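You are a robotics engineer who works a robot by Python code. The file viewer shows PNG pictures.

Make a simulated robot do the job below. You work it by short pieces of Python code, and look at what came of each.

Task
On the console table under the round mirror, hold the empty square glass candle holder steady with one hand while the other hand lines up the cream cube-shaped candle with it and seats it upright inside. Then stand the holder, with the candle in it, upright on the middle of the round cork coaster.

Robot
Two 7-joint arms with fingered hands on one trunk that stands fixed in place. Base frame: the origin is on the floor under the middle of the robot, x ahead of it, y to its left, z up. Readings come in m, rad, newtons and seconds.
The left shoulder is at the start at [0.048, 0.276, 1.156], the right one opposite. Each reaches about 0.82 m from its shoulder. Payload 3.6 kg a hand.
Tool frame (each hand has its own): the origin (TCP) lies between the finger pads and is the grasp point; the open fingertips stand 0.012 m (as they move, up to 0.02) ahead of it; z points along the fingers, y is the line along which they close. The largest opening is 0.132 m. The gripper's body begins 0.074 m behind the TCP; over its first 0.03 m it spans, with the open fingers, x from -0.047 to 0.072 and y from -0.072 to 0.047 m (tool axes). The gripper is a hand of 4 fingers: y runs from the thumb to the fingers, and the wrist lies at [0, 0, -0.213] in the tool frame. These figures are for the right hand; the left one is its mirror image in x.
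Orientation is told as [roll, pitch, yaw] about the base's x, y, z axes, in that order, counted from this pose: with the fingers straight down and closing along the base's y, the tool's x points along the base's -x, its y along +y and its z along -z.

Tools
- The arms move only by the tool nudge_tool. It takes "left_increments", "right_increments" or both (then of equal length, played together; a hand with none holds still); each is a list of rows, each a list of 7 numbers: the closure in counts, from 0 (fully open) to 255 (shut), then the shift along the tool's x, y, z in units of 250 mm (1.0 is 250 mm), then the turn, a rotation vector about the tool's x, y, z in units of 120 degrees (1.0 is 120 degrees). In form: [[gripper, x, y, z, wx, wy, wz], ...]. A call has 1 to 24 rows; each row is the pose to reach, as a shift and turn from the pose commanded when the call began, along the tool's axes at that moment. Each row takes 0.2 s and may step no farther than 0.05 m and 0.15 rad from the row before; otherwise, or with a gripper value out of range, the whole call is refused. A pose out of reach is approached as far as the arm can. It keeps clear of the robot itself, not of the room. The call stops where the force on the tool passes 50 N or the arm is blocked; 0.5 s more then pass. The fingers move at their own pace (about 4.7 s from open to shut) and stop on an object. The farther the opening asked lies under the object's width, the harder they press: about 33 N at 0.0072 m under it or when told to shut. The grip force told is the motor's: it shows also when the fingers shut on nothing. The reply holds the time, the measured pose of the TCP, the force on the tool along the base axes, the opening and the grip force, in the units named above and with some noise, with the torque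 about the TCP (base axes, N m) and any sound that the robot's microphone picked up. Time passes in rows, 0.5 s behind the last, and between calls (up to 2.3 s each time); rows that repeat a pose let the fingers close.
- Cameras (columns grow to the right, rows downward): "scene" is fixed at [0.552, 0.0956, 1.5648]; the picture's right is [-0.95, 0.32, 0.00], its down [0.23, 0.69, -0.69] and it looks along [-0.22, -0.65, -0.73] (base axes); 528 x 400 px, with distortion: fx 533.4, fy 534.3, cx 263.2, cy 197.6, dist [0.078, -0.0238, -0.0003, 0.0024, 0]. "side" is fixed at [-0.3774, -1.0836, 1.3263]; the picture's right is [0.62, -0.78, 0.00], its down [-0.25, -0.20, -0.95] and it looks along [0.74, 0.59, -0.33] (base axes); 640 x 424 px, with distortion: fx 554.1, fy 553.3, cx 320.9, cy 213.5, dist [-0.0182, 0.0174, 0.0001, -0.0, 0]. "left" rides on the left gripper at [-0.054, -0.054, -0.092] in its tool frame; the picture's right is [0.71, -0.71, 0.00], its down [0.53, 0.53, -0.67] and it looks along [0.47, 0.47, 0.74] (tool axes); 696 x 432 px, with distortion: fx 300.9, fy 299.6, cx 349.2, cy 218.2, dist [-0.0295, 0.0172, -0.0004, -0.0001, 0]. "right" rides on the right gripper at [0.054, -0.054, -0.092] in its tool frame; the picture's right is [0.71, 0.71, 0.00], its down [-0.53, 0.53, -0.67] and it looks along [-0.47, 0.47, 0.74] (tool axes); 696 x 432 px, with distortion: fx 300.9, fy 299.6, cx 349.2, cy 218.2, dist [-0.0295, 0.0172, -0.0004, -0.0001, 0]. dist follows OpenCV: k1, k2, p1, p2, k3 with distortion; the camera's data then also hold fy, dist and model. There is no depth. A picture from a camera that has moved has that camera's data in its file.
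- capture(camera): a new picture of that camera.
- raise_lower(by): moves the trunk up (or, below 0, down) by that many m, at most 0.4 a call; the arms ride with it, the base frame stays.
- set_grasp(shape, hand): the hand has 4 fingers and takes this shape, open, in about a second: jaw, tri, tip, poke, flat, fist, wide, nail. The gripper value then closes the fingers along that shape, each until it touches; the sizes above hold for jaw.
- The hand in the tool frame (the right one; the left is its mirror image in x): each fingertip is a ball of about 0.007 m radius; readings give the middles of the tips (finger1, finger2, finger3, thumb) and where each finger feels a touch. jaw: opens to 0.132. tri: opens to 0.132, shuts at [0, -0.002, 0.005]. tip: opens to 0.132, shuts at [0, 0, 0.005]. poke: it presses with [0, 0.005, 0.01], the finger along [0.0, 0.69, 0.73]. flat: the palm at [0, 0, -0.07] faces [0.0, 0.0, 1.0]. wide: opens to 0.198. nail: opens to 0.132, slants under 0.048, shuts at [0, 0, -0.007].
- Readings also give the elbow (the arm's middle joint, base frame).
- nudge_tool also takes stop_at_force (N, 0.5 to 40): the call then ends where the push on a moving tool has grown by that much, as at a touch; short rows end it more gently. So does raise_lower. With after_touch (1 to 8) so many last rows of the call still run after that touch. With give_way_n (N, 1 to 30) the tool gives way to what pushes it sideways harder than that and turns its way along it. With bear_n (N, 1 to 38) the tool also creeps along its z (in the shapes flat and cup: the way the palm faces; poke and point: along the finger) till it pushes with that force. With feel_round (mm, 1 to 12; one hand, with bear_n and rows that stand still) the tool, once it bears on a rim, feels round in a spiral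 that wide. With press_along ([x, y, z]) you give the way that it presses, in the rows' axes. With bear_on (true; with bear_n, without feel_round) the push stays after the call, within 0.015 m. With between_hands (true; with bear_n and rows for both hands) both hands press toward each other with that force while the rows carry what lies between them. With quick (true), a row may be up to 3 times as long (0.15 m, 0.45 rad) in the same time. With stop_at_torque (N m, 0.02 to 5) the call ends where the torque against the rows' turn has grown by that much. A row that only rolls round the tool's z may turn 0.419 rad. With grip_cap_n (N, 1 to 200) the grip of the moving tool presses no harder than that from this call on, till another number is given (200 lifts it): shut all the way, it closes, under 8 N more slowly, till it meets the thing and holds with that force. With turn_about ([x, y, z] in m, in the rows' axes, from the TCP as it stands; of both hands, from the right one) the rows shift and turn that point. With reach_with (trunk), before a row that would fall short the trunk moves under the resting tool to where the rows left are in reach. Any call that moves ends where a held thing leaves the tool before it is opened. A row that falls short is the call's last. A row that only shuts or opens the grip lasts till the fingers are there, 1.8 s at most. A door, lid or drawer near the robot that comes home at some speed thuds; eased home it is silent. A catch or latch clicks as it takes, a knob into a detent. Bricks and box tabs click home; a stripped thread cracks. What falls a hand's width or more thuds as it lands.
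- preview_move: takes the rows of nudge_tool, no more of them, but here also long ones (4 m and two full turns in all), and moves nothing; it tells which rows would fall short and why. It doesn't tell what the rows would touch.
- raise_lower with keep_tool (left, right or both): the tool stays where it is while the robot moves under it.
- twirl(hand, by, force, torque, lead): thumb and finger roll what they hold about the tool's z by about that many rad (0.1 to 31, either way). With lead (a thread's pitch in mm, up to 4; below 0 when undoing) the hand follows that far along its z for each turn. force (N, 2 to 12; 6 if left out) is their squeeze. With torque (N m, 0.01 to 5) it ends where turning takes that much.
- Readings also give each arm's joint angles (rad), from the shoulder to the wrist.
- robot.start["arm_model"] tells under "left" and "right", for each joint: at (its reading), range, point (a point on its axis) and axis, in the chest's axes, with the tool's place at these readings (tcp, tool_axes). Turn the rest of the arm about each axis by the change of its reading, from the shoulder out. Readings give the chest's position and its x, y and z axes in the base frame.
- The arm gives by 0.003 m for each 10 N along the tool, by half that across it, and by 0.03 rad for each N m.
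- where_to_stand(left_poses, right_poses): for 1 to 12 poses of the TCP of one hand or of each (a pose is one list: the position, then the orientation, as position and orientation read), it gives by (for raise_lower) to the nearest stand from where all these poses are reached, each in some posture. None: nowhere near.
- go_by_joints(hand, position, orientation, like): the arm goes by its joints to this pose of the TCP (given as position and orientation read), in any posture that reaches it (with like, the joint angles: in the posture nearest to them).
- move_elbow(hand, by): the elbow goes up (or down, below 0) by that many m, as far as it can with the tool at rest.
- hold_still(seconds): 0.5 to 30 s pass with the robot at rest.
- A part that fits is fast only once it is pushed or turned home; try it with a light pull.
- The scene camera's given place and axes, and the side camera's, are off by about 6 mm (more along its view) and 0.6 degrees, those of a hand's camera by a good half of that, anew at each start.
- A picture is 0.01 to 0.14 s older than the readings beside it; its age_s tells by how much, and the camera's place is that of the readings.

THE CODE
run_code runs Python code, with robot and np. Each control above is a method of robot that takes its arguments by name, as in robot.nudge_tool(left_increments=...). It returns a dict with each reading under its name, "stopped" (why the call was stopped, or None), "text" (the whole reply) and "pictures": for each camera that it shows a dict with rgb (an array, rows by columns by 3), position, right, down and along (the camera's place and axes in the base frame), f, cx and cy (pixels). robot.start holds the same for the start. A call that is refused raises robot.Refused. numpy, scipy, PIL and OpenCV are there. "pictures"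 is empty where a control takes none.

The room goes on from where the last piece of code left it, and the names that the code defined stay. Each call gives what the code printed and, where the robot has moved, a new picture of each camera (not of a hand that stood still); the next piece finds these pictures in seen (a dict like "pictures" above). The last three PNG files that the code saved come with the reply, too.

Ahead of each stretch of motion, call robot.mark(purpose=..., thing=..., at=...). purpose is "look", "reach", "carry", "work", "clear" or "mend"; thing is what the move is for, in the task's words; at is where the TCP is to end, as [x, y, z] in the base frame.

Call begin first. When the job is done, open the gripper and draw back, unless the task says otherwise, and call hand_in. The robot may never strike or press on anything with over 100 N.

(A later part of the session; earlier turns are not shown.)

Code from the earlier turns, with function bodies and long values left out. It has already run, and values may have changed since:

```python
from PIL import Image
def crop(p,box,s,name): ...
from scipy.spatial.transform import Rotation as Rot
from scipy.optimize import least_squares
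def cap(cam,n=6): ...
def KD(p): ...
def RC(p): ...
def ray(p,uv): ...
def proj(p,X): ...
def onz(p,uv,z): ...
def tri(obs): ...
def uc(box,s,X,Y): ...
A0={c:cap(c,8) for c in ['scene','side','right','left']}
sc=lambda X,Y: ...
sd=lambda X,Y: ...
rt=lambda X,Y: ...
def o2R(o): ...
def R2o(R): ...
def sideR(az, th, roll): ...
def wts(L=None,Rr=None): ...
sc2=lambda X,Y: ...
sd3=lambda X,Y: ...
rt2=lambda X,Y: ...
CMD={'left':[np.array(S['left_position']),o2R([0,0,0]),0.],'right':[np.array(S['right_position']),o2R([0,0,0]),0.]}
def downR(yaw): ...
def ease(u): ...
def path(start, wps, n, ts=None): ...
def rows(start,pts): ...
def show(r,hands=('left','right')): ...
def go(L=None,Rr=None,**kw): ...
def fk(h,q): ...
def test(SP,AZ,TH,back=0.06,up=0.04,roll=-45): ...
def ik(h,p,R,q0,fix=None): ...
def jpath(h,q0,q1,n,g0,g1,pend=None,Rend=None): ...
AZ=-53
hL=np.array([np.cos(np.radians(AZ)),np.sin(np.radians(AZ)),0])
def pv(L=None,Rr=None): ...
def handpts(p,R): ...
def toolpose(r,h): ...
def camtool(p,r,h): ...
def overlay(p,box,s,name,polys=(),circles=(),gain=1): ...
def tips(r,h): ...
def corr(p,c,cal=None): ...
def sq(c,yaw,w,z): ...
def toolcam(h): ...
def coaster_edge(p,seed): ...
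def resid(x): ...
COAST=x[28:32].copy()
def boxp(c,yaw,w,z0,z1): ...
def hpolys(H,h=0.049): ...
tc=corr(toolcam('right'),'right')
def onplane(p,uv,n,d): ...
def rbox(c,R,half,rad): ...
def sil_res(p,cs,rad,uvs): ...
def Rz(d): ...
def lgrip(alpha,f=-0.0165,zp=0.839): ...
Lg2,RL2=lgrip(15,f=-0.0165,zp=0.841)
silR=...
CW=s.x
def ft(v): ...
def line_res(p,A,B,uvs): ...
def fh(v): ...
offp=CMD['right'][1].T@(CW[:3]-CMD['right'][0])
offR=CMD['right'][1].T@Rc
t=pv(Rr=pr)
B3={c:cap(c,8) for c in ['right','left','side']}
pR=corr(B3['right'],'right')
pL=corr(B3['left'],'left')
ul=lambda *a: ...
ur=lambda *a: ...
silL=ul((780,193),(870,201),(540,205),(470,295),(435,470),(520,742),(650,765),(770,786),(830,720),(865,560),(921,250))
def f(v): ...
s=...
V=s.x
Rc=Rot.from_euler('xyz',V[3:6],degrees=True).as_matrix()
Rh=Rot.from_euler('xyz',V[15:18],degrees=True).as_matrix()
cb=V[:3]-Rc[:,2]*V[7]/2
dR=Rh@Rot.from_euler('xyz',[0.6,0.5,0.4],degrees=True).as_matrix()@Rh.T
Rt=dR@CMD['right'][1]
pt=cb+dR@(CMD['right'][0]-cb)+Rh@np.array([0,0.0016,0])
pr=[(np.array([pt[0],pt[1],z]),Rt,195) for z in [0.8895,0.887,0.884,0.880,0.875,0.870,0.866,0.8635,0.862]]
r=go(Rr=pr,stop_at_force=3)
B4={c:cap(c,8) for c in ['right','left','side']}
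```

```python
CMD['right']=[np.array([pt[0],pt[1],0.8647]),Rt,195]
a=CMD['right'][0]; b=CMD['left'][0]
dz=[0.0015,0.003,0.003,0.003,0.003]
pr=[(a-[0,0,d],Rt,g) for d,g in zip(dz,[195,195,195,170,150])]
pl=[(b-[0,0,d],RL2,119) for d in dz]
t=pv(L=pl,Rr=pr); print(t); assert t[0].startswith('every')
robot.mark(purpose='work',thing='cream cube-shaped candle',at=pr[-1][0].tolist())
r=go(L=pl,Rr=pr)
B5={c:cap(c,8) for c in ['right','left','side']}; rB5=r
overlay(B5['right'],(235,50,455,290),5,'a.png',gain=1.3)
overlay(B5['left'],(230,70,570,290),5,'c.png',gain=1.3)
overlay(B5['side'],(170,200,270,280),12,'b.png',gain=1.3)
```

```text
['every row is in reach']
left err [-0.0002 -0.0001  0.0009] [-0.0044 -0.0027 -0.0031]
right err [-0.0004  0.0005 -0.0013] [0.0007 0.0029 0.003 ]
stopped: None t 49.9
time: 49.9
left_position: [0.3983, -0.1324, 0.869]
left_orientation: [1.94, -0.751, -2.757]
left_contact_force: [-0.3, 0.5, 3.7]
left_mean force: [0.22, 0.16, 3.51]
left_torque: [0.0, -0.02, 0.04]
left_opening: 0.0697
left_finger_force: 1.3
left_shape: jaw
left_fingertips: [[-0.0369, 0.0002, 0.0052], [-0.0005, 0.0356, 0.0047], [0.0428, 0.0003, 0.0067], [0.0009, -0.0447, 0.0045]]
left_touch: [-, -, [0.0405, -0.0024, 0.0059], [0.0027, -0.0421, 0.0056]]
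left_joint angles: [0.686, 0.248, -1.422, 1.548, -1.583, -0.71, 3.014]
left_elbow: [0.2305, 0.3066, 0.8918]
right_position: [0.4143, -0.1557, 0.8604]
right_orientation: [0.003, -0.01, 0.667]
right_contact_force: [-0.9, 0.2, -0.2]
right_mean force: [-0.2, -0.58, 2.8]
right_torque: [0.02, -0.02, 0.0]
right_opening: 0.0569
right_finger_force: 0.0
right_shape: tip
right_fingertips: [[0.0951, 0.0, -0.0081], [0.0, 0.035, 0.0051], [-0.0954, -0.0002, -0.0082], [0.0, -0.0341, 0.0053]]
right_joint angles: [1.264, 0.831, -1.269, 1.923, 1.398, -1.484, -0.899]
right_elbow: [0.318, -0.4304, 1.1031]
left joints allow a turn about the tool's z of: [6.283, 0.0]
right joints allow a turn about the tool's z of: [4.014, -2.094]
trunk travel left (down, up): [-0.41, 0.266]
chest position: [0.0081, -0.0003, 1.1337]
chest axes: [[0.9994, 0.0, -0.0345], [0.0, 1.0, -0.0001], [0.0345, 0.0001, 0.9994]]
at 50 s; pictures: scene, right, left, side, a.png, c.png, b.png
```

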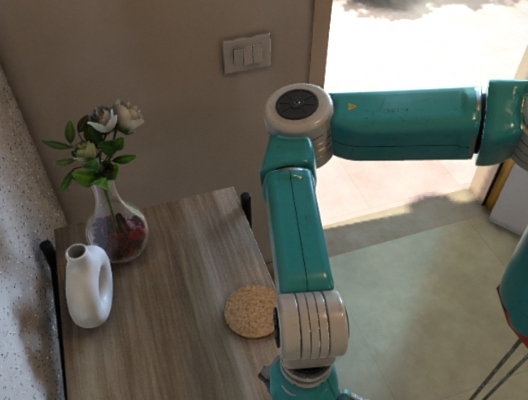

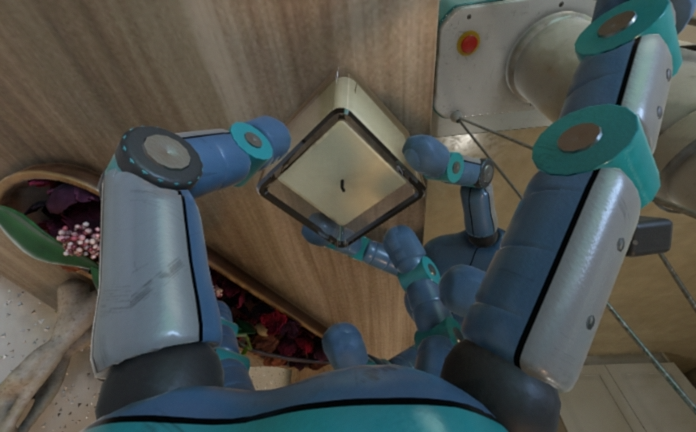

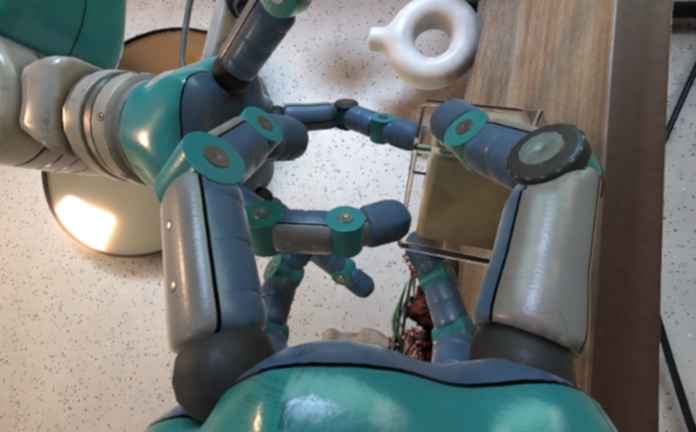

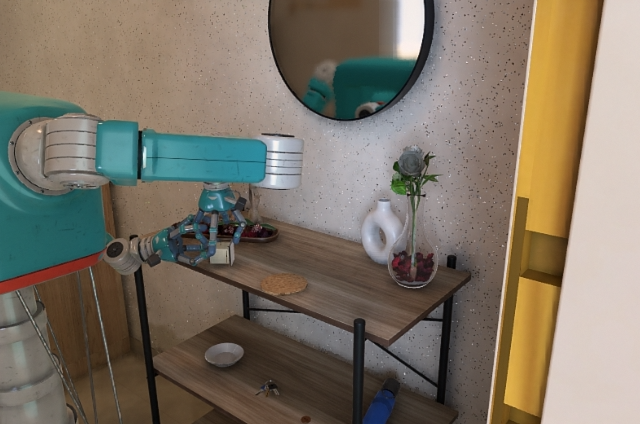

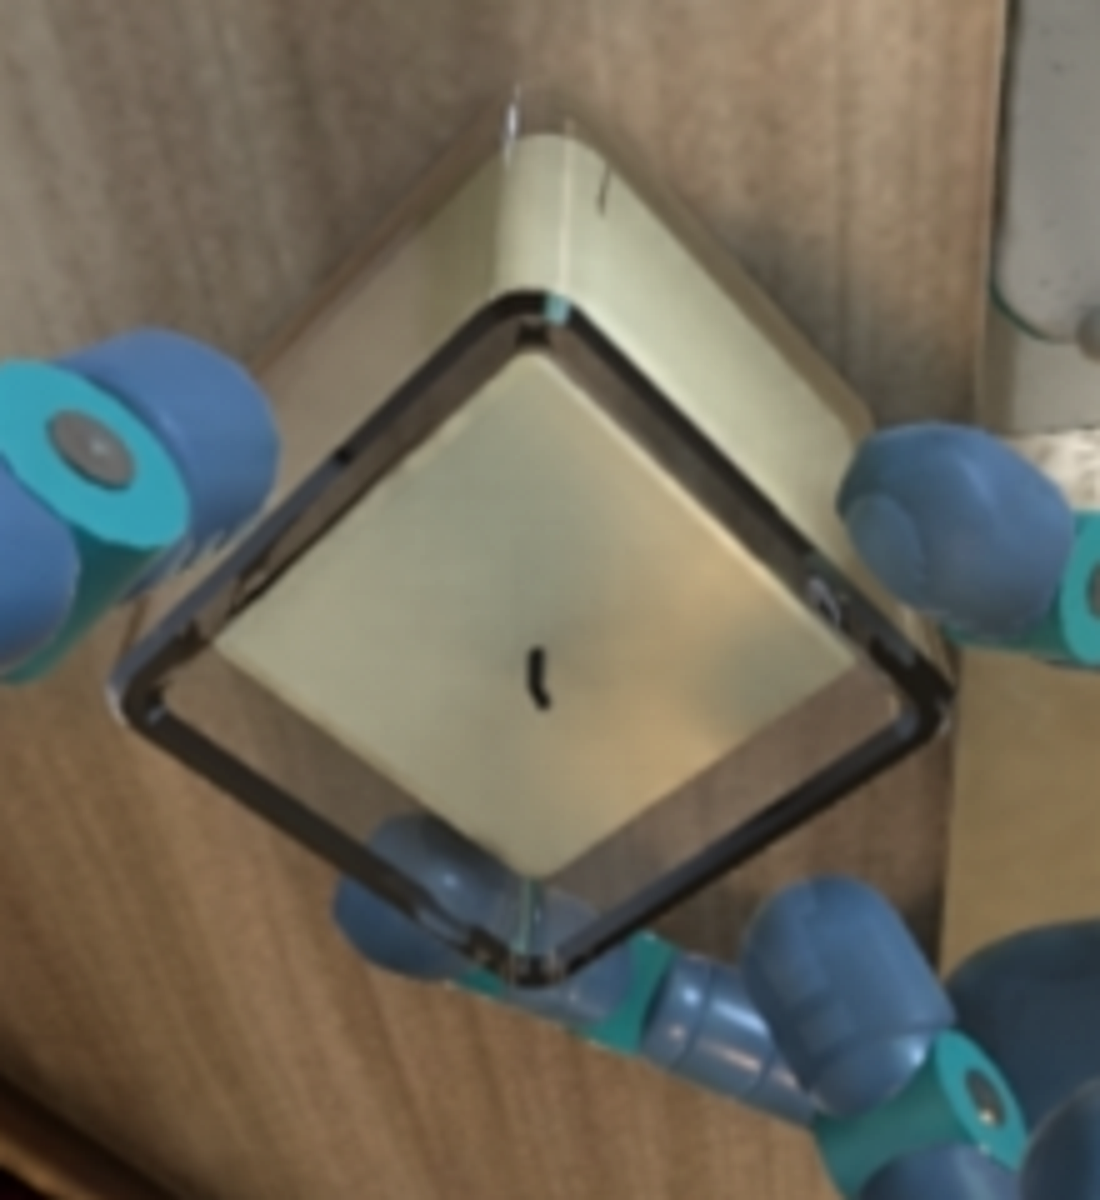

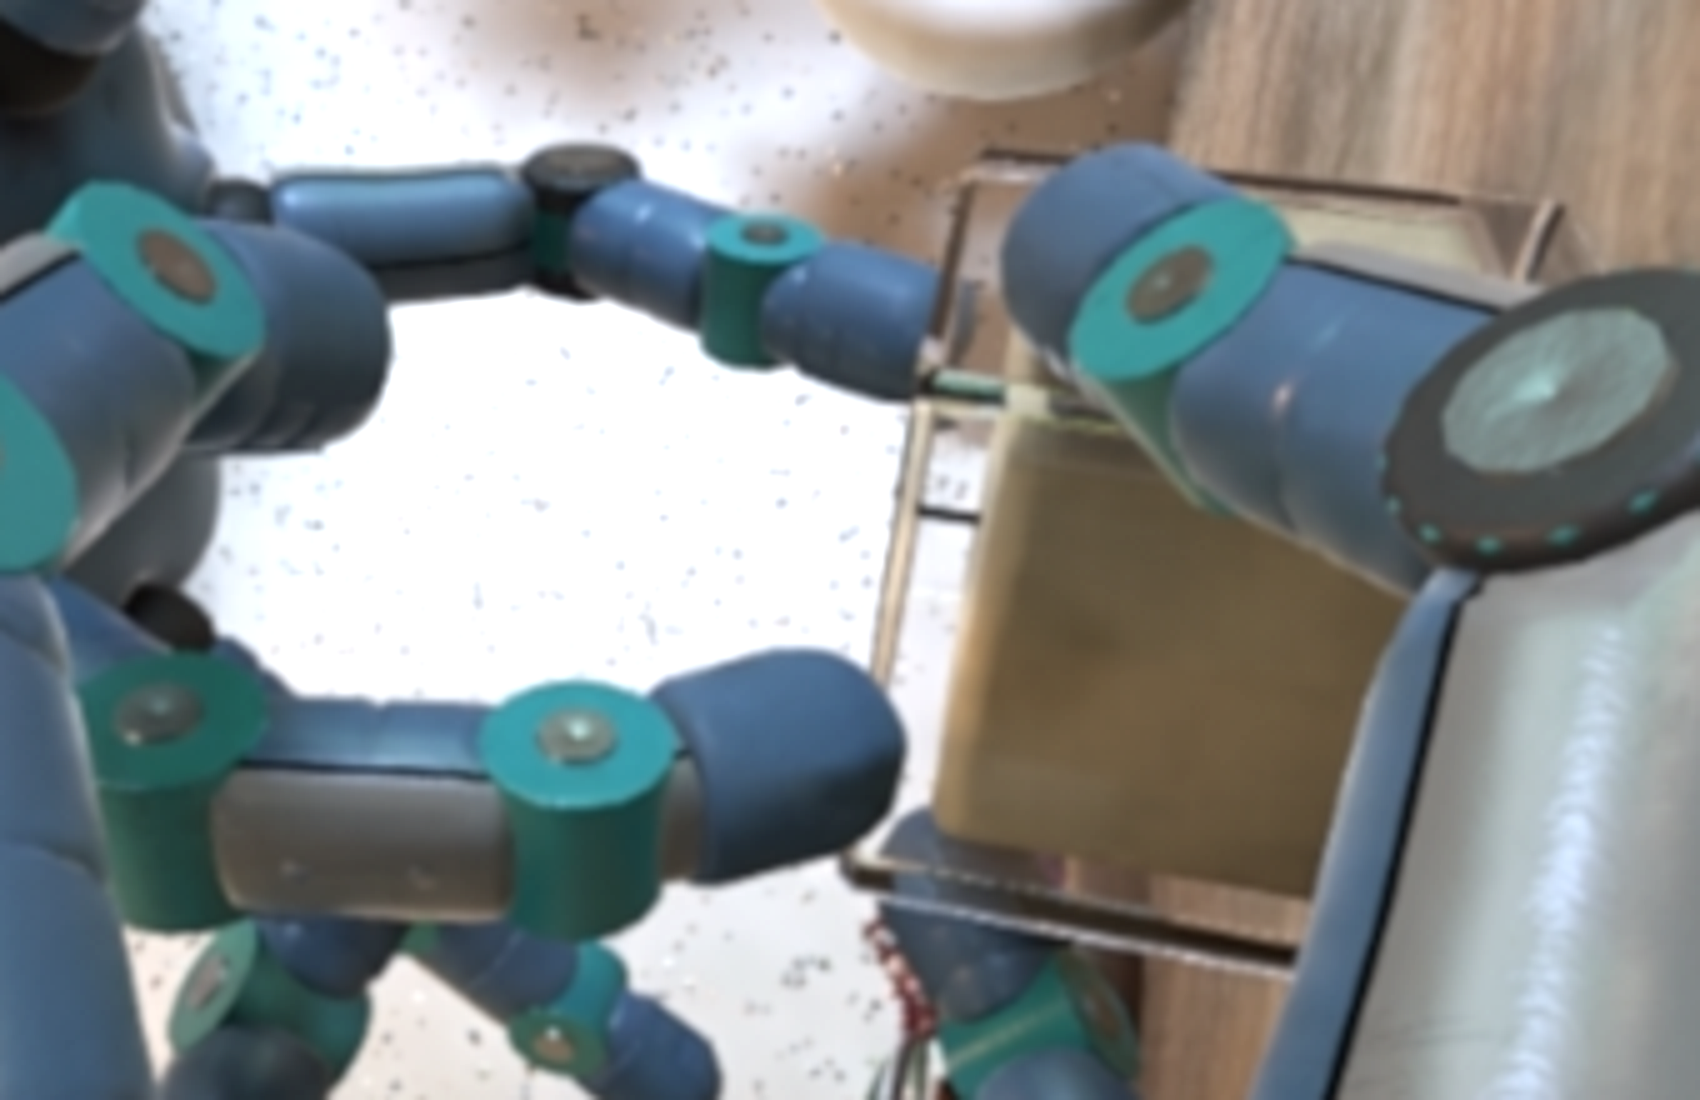

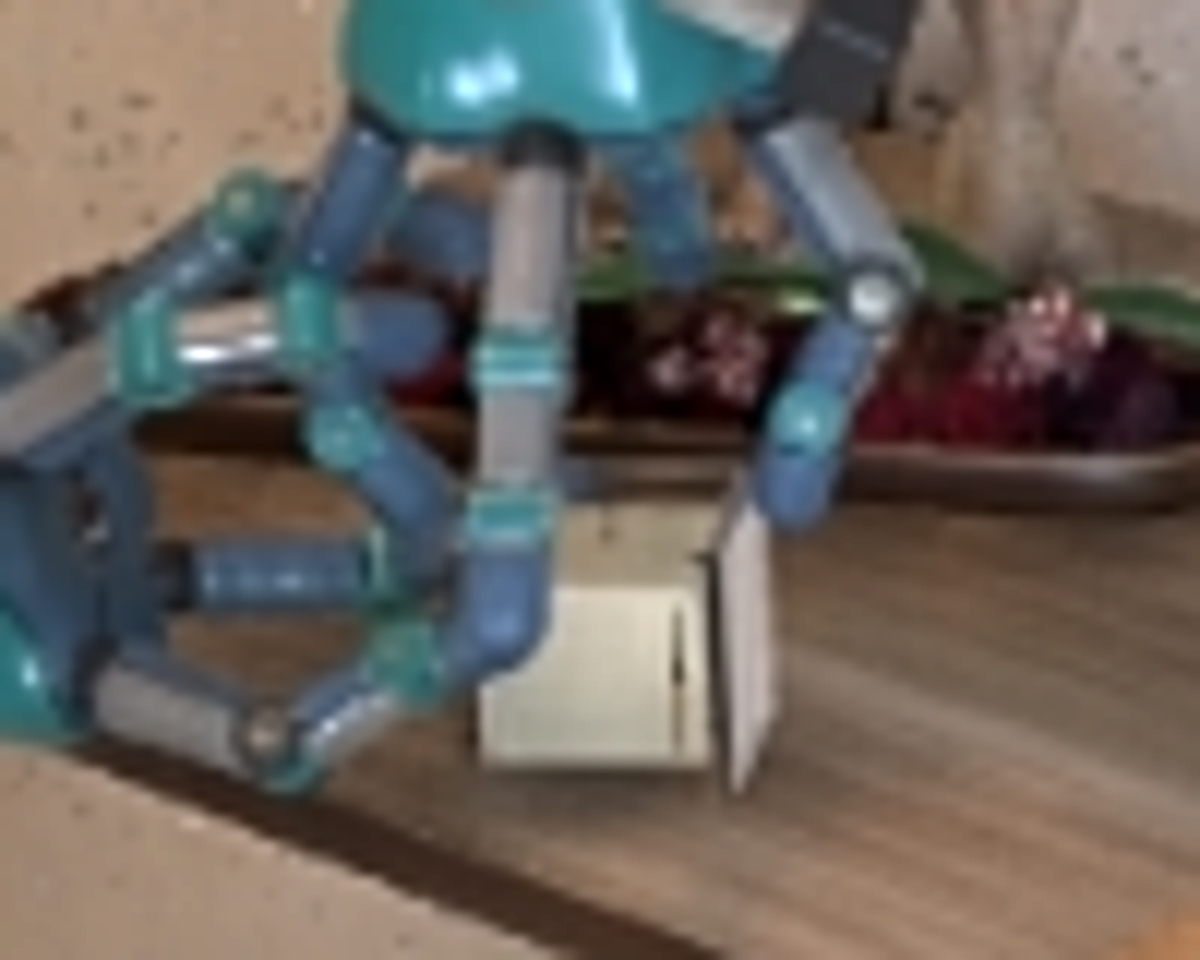

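```python
o=[uc((235,50),5,*u) for u in [(137,703),(535,320),(932,708),(535,975)]]
s=least_squares(lambda H:(proj(tc,sq(H[:2],H[2],0.0478,H[3]))-o).ravel(),[0,0,0,0.01],x_scale='jac'); print('holder in tool',s.x,s.fun)
d=s.x[:2]-np.array([-0.001,0.0012]); a,Ra=toolpose(rB5,'right')
hc=0.5*(a+CMD['right'][0])+Ra@np.array([*d,s.x[3]]); YH=np.degrees(rB5['right_orientation'][2])-s.x[2]; print(hc,YH)
G2=np.array([hc[0],hc[1],0.8415]); RH=downR(YH)
b=CMD['left'][0]; RB=sideR(AZ,90,-45); Lb=b-0.065*hL+[0,0,0.04]
pl=[(b+[0,0,0.001],RL2,80)]*3+path((b+[0,0,0.001],RL2,80),[(b-0.028*hL+[0,0,0.008],sideR(AZ,101,-45),70),(Lb,RB,40)],9)
a=CMD['right'][0]
pr=[(a,Rt,130)]*6+path((a,Rt,130),[(G2,RH,130)],6)
t=pv(L=pl,Rr=pr); print(t); assert t[0].startswith('every') and np.linalg.norm(G2[:2]-a[:2])<0.004
robot.mark(purpose='reach',thing='square glass candle holder',at=G2.tolist())
r=go(L=pl+[pl[-1]]*2,Rr=pr+[(G2,RH,140),(G2,RH,175)],grip_cap_n=14)
B6={c:cap(c,8) for c in ['right','left','side','scene']}; rB6=r
overlay(B6['right'],(220,50,470,290),5,'a.png',gain=1.3)
circ=lambda K:np.array([[K[0]+K[3]*np.cos(t),K[1]+K[3]*np.sin(t),K[2]] for t in np.linspace(0,6.283,40)])
overlay(corr(B6['side'],'side'),(190,220,330,310),9,'b.png',[circ(COAST)],gain=1.3)
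```

```text
holder in tool [-0.0021  0.0022  0.6937  0.0133] [ 0.1568 -0.3584 -0.227  -0.1204 -0.1302  0.3055  0.2908  0.2346]
[ 0.4149 -0.1544  0.8477] 37.52261728348098
['every row is in reach']
left err [ 0.     -0.0002  0.0007] [-0.0034  0.0019  0.0004]
right err [ 0.0006  0.0015 -0.0002] [-0.0032 -0.0024  0.0021]
stopped: None t 54.2
time: 54.2
left_position: [0.3594, -0.0806, 0.9088]
left_orientation: [1.573, -0.789, -2.497]
left_contact_force: [0.5, 0.1, 0.4]
left_mean force: [-0.32, -0.23, 0.19]
left_torque: [0.0, -0.01, 0.0]
left_opening: 0.1114
left_finger_force: 0.0
left_shape: jaw
left_fingertips: [[-0.0618, 0.0004, 0.0051], [0.0004, 0.062, 0.0049], [0.0618, 0.0002, 0.0064], [-0.0007, -0.0616, 0.0061]]
left_joint angles: [0.726, 0.49, -1.417, 2.086, -0.799, -0.756, 2.302]
left_elbow: [0.2463, 0.3786, 0.9202]
right_position: [0.4155, -0.1529, 0.8413]
right_orientation: [-0.004, 0.0, 0.657]
right_contact_force: [0.1, -0.6, 0.9]
right_mean force: [0.21, 0.19, 0.25]
right_torque: [0.04, 0.01, -0.01]
right_opening: 0.0486
right_finger_force: 14.0
right_shape: tip
right_fingertips: [[0.0904, 0.0002, -0.0037], [0.0004, 0.0311, 0.0056], [-0.088, -0.0004, -0.0017], [0.0, -0.0307, 0.0057]]
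right_touch: [-, [0.0005, 0.026, 0.0047], -, [-0.0002, -0.0268, 0.0048]]
right_joint angles: [1.237, 0.803, -1.293, 1.894, 1.361, -1.464, -0.895]
right_elbow: [0.3213, -0.4223, 1.0925]
left joints allow a turn about the tool's z of: [4.363, -2.967]
right joints allow a turn about the tool's z of: [4.014, -2.094]
trunk travel left (down, up): [-0.41, 0.266]
chest position: [0.0084, -0.0004, 1.1337]
chest axes: [[0.9994, 0.0, -0.0348], [0.0, 1.0, 0.0], [0.0348, 0.0, 0.9994]]
at 54 s; pictures: scene, right, left, side, a.png, b.png
```

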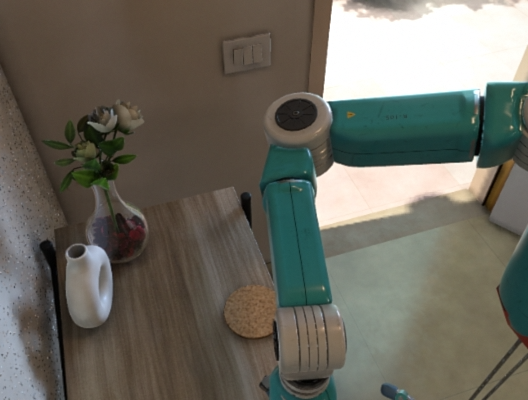

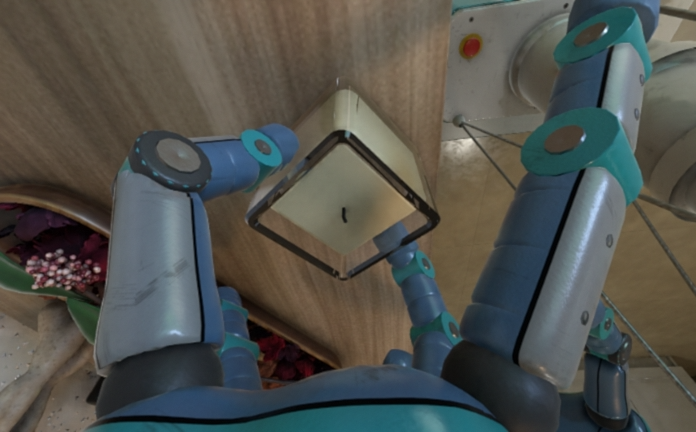

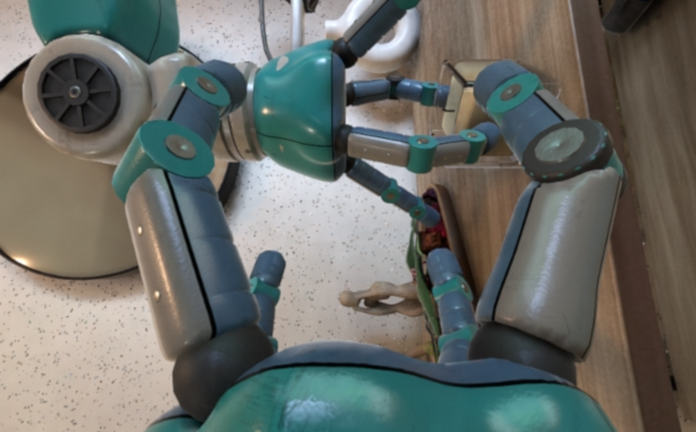

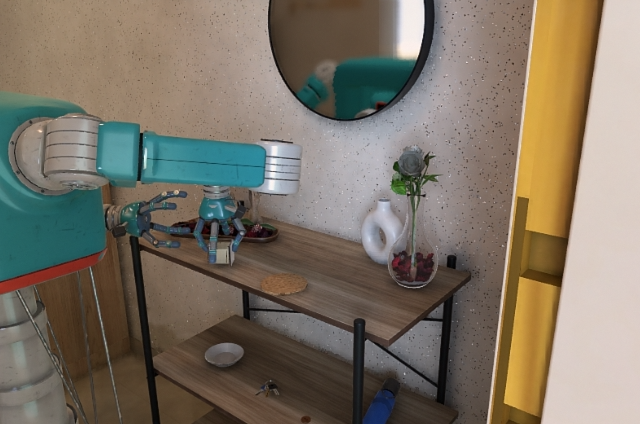

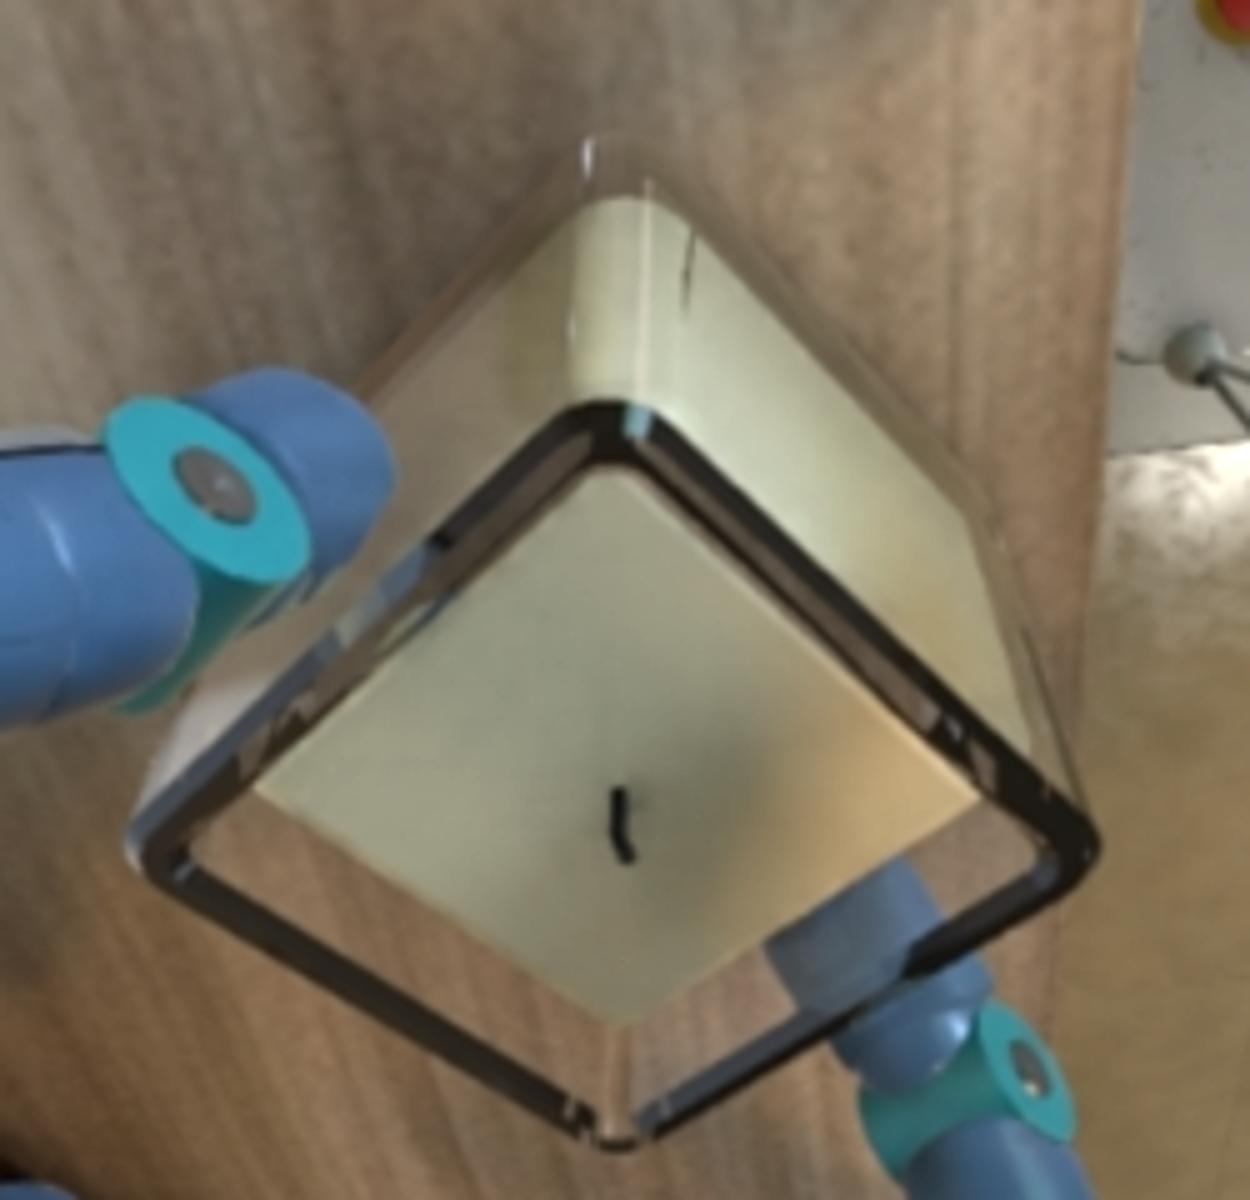

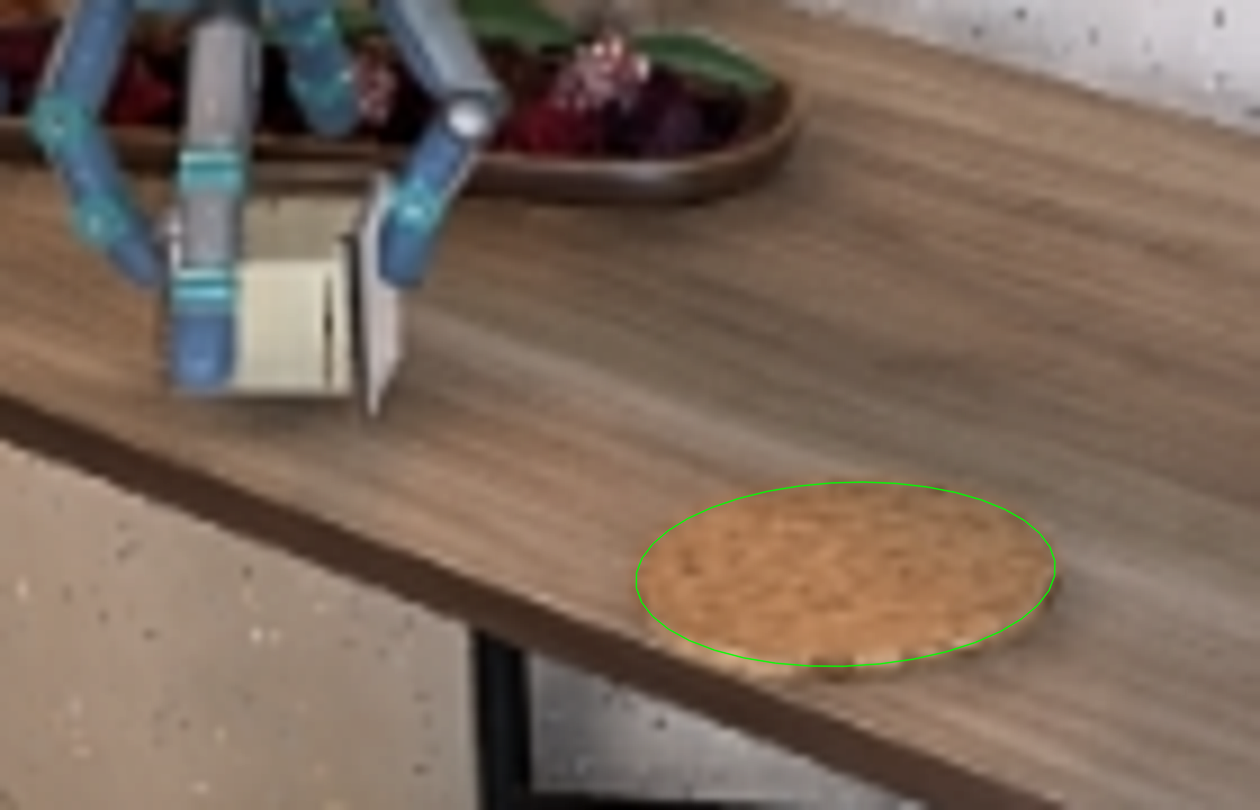

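```python
GK=np.array([COAST[0],COAST[1]-0.0005,0.8465])
pr=path(CMD['right'],[(G2+[0.001,-0.012,0.026],RH,175),(np.array([0.419,-0.25,0.882]),RH,175),(GK+[0,0.008,0.024],RH,175),(GK+[0,0,0.007],RH,175)],13)
t=pv(Rr=pr); print(t); assert t[0].startswith('every')
robot.mark(purpose='carry',thing='square glass candle holder',at=GK.tolist())
r=go(Rr=pr)
B7={c:cap(c,8) for c in ['right','side','scene']}; rB7=r
overlay(corr(B7['right'],'right'),(200,20,490,300),4,'a.png',[circ(COAST),circ([*r['right_position'][:2],*COAST[2:]])],gain=1.3)
overlay(corr(B7['side'],'side'),(230,220,340,310),10,'b.png',[circ(COAST)],gain=1.3)
```

```text
['every row is in reach']
right err [ 0.0001  0.0011 -0.0019] [-0.0016 -0.0012  0.0021]
stopped: None t 57.3
time: 57.3
right_position: [0.4175, -0.3479, 0.8516]
right_orientation: [-0.002, 0.0, 0.657]
right_contact_force: [0.0, 0.7, -1.5]
right_torque: [0.04, 0.02, -0.01]
right_opening: 0.0486
right_finger_force: 14.0
right_shape: tip
right_fingertips: [[0.0761, 0.0003, 0.0038], [0.0004, 0.0311, 0.0056], [-0.0755, 0.0008, 0.0043], [0.0, -0.0307, 0.0057]]
right_touch: [-, [-0.0002, 0.0258, 0.0048], -, [0.0, -0.0269, 0.0052]]
right_joint angles: [1.056, 1.319, -1.192, 1.957, 1.466, -1.351, -1.358]
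right_elbow: [0.2103, -0.5446, 1.133]
right joints allow a turn about the tool's z of: [4.363, -1.571]
trunk travel left (down, up): [-0.41, 0.266]
chest position: [0.0084, -0.0005, 1.1337]
chest axes: [[0.9994, 0.0, -0.0348], [0.0, 1.0, 0.0001], [0.0348, -0.0001, 0.9994]]
at 57 s; pictures: scene, right, side, a.png, b.png
```

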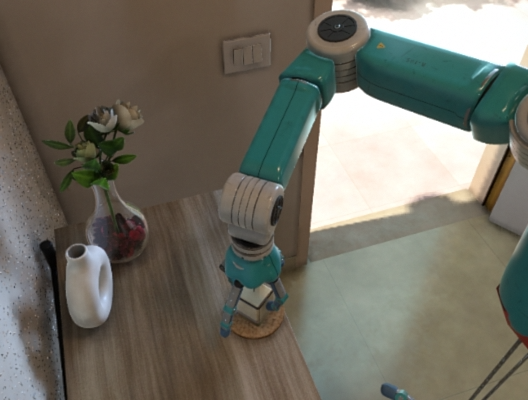

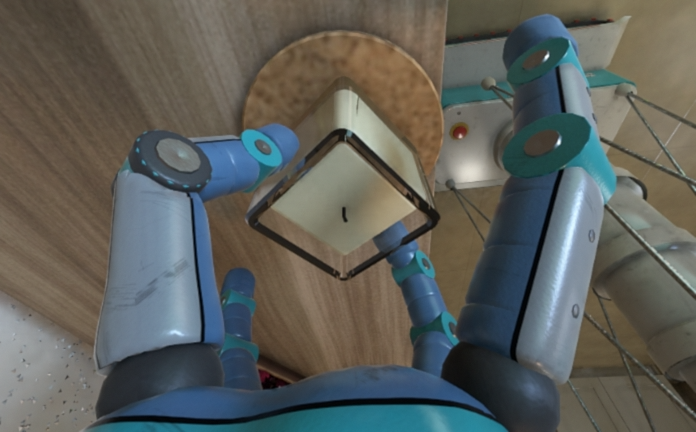

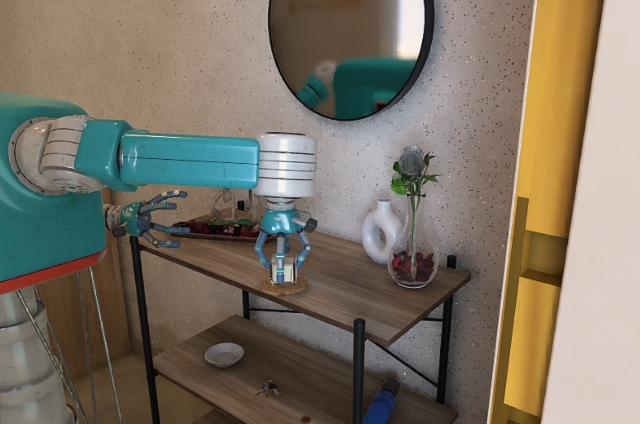

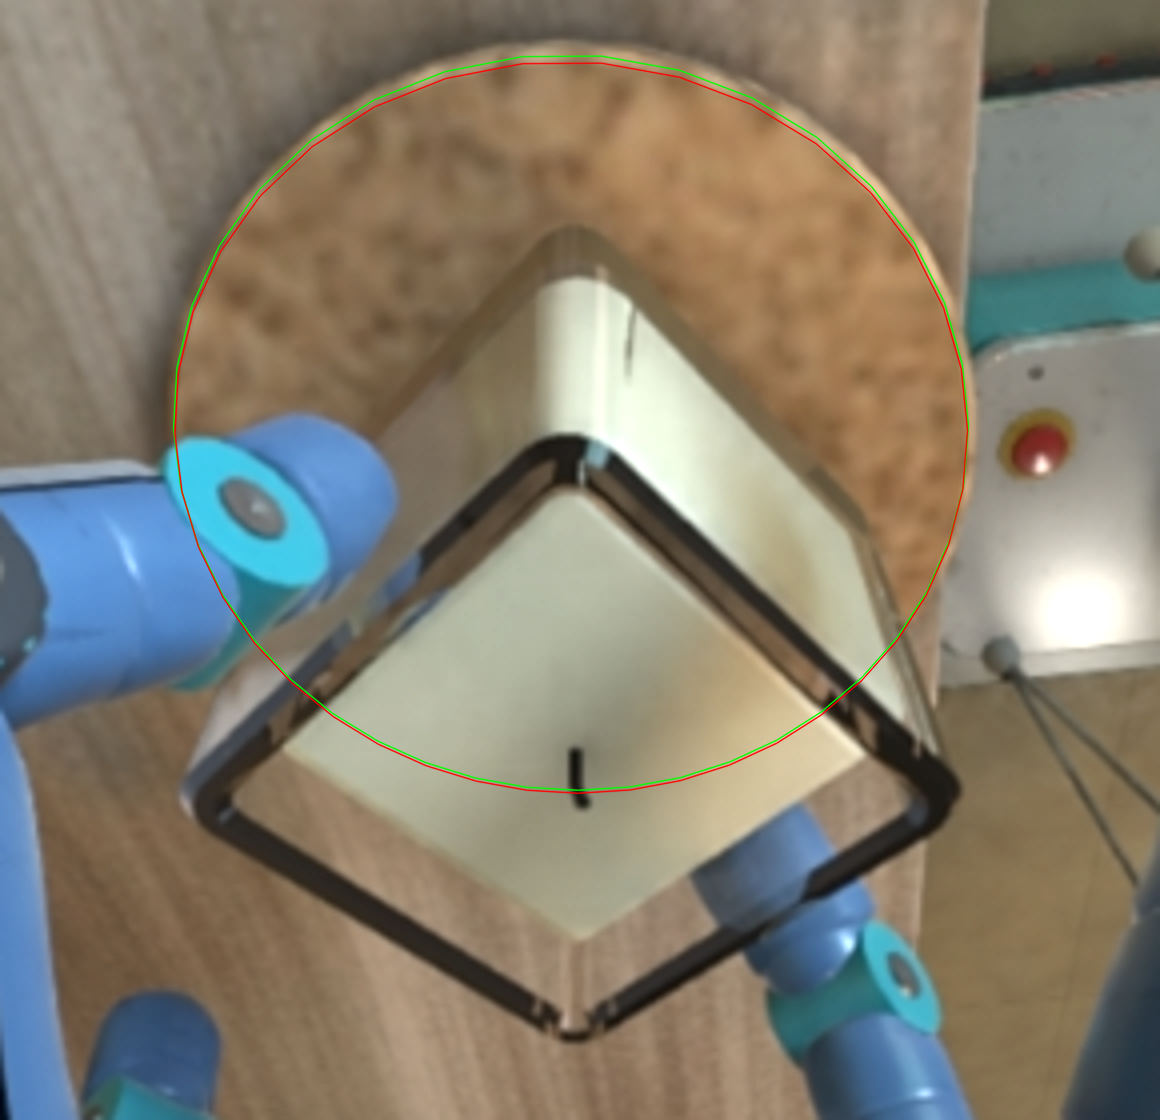

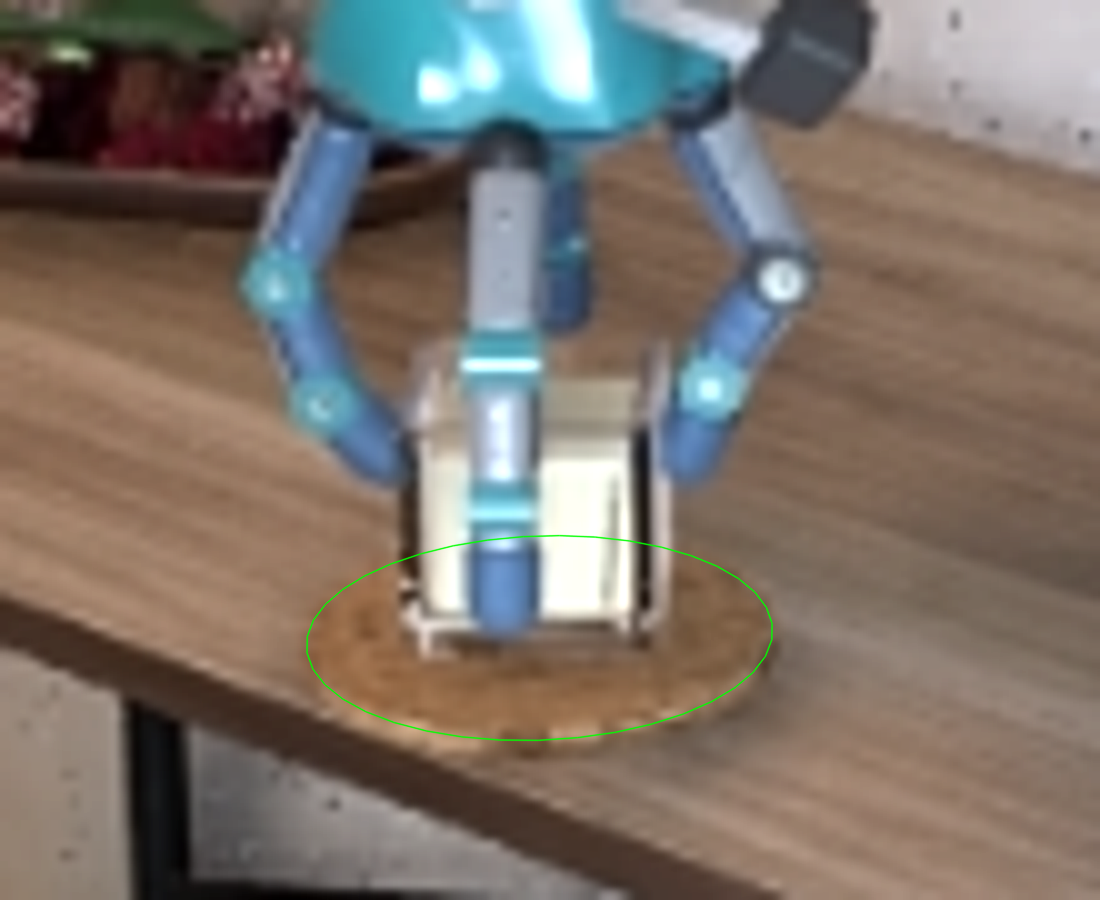

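```python
GK=GK+[0,-0.0008,0]
robot.mark(purpose='carry',thing='square glass candle holder',at=GK.tolist())
r=go(Rr=[(GK+[0,0,dz],RH,175) for dz in [0.004,0.002,0.0005,-0.001,-0.0025]],stop_at_force=3)
```

```text
right err [0.0005 0.0003 0.0022] [-0.0016 -0.0012  0.0021]
CMD reset
stopped: stopped in row 5 (right hand): the force on the tool changed by as much as was asked; the commanded pose now lies on the row's line, as far along as the tool got t 59.0
time: 59.0
right_position: [0.4179, -0.3495, 0.8462]
right_orientation: [-0.002, 0.0, 0.657]
right_contact_force: [-0.3, 0.4, -0.7]
right_torque: [0.01, 0.01, 0.0]
right_opening: 0.0487
right_finger_force: 13.9
right_shape: tip
right_fingertips: [[0.0761, 0.0003, 0.0038], [0.0004, 0.0311, 0.0056], [-0.0755, 0.0008, 0.0043], [-0.0008, -0.0302, 0.0051]]
right_touch: [-, [-0.0003, 0.0257, 0.0053], -, [-0.0002, -0.0267, 0.0054]]
right_joint angles: [1.045, 1.311, -1.196, 1.944, 1.454, -1.342, -1.361]
right_elbow: [0.2112, -0.5459, 1.1305]
right joints allow a turn about the tool's z of: [4.363, -1.571]
trunk travel left (down, up): [-0.41, 0.265]
chest position: [0.0082, -0.0005, 1.1337]
chest axes: [[0.9994, 0.0, -0.0346], [0.0, 1.0, 0.0001], [0.0346, -0.0001, 0.9994]]
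stopped in row 5 (right hand): the force on the tool changed by as much as was asked; the commanded pose now lies on the row's line, as far along as the tool got
at 59 s; pictures: scene, right, side
```

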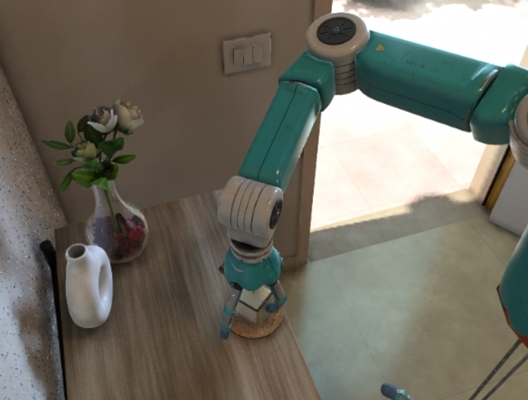

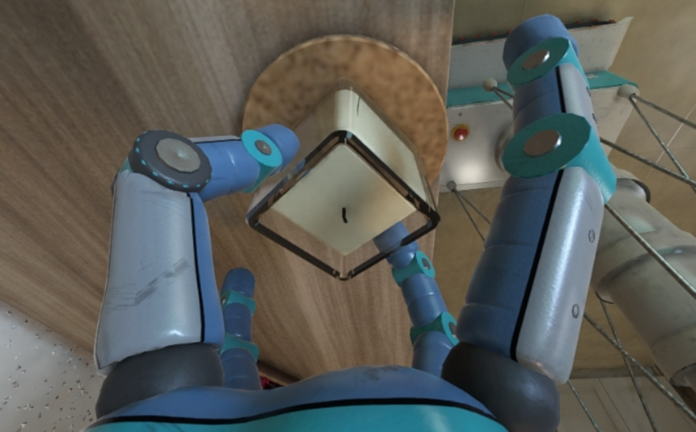

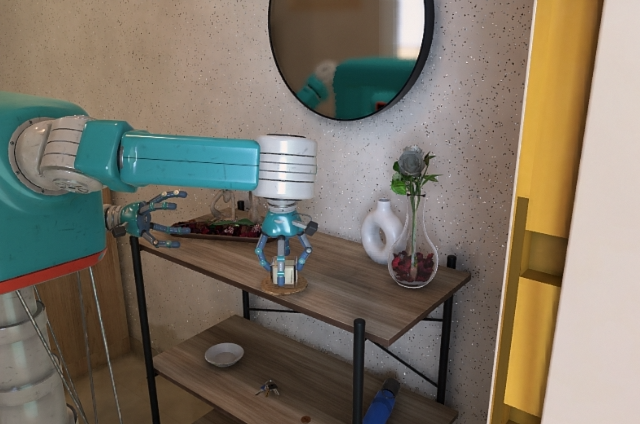

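```python
a,Ra,_=CMD['right']; end=np.array([0.375,-0.375,0.99])
pr=[(a,Ra,115)]+path((a,Ra,115),[(a+[0,0,0.045],Ra,70),(end,Ra,0)],11)
t=pv(Rr=pr); print(t); assert t[0].startswith('every')
robot.mark(purpose='clear',thing='square glass candle holder',at=end.tolist())
r=go(Rr=pr); print({k:r.get(k) for k in ['left_touch','left_contact_force']})
B8={c:cap(c,8) for c in ['right','side','scene']}
HF=[COAST[0],COAST[1],YH,0,0.854]
overlay(corr(B8['scene'],'scene'),(205,260,305,350),10,'a.png',[circ(COAST),sq(HF,YH,0.0524,0.854)],gain=1.5)
overlay(corr(B8['side'],'side'),(240,235,330,305),12,'b.png',[circ(COAST),sq(HF,YH,0.0524,0.854)],gain=1.3)
Image.fromarray(np.vstack([A0['side']['rgb'][130:400,120:500],B8['side']['rgb'][130:400,120:500]])).resize((950,1350),Image.BICUBIC).save('c.png')
```

```text
['every row is in reach']
right err [-0.0015  0.0005 -0.0005] [-0.0016 -0.0012 -0.    ]
stopped: None t 62.8
time: 62.8
right_position: [0.3735, -0.3745, 0.9895]
right_orientation: [-0.004, 0.0, 0.657]
right_contact_force: [-0.3, 0.2, 0.5]
right_torque: [0.02, 0.02, -0.03]
right_opening: 0.1319
right_finger_force: 0.1
right_shape: tip
right_fingertips: [[0.0944, -0.0005, -0.0063], [0.0007, 0.0729, 0.0058], [-0.0963, -0.0004, -0.0095], [0.0, -0.0729, 0.0046]]
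right_joint angles: [1.197, 1.593, -1.007, 2.121, 1.77, -1.552, -1.403]
right_elbow: [0.156, -0.5637, 1.2042]
right joints allow a turn about the tool's z of: [4.363, -1.571]
trunk travel left (down, up): [-0.41, 0.265]
chest position: [0.0083, -0.0005, 1.1337]
chest axes: [[0.9994, 0.0, -0.0347], [0.0, 1.0, 0.0], [0.0347, 0.0, 0.9994]]
{'left_touch': None, 'left_contact_force': [0.1, -0.3, 0.2]}
at 63 s; pictures: scene, right, side, a.png, b.png, c.png
```

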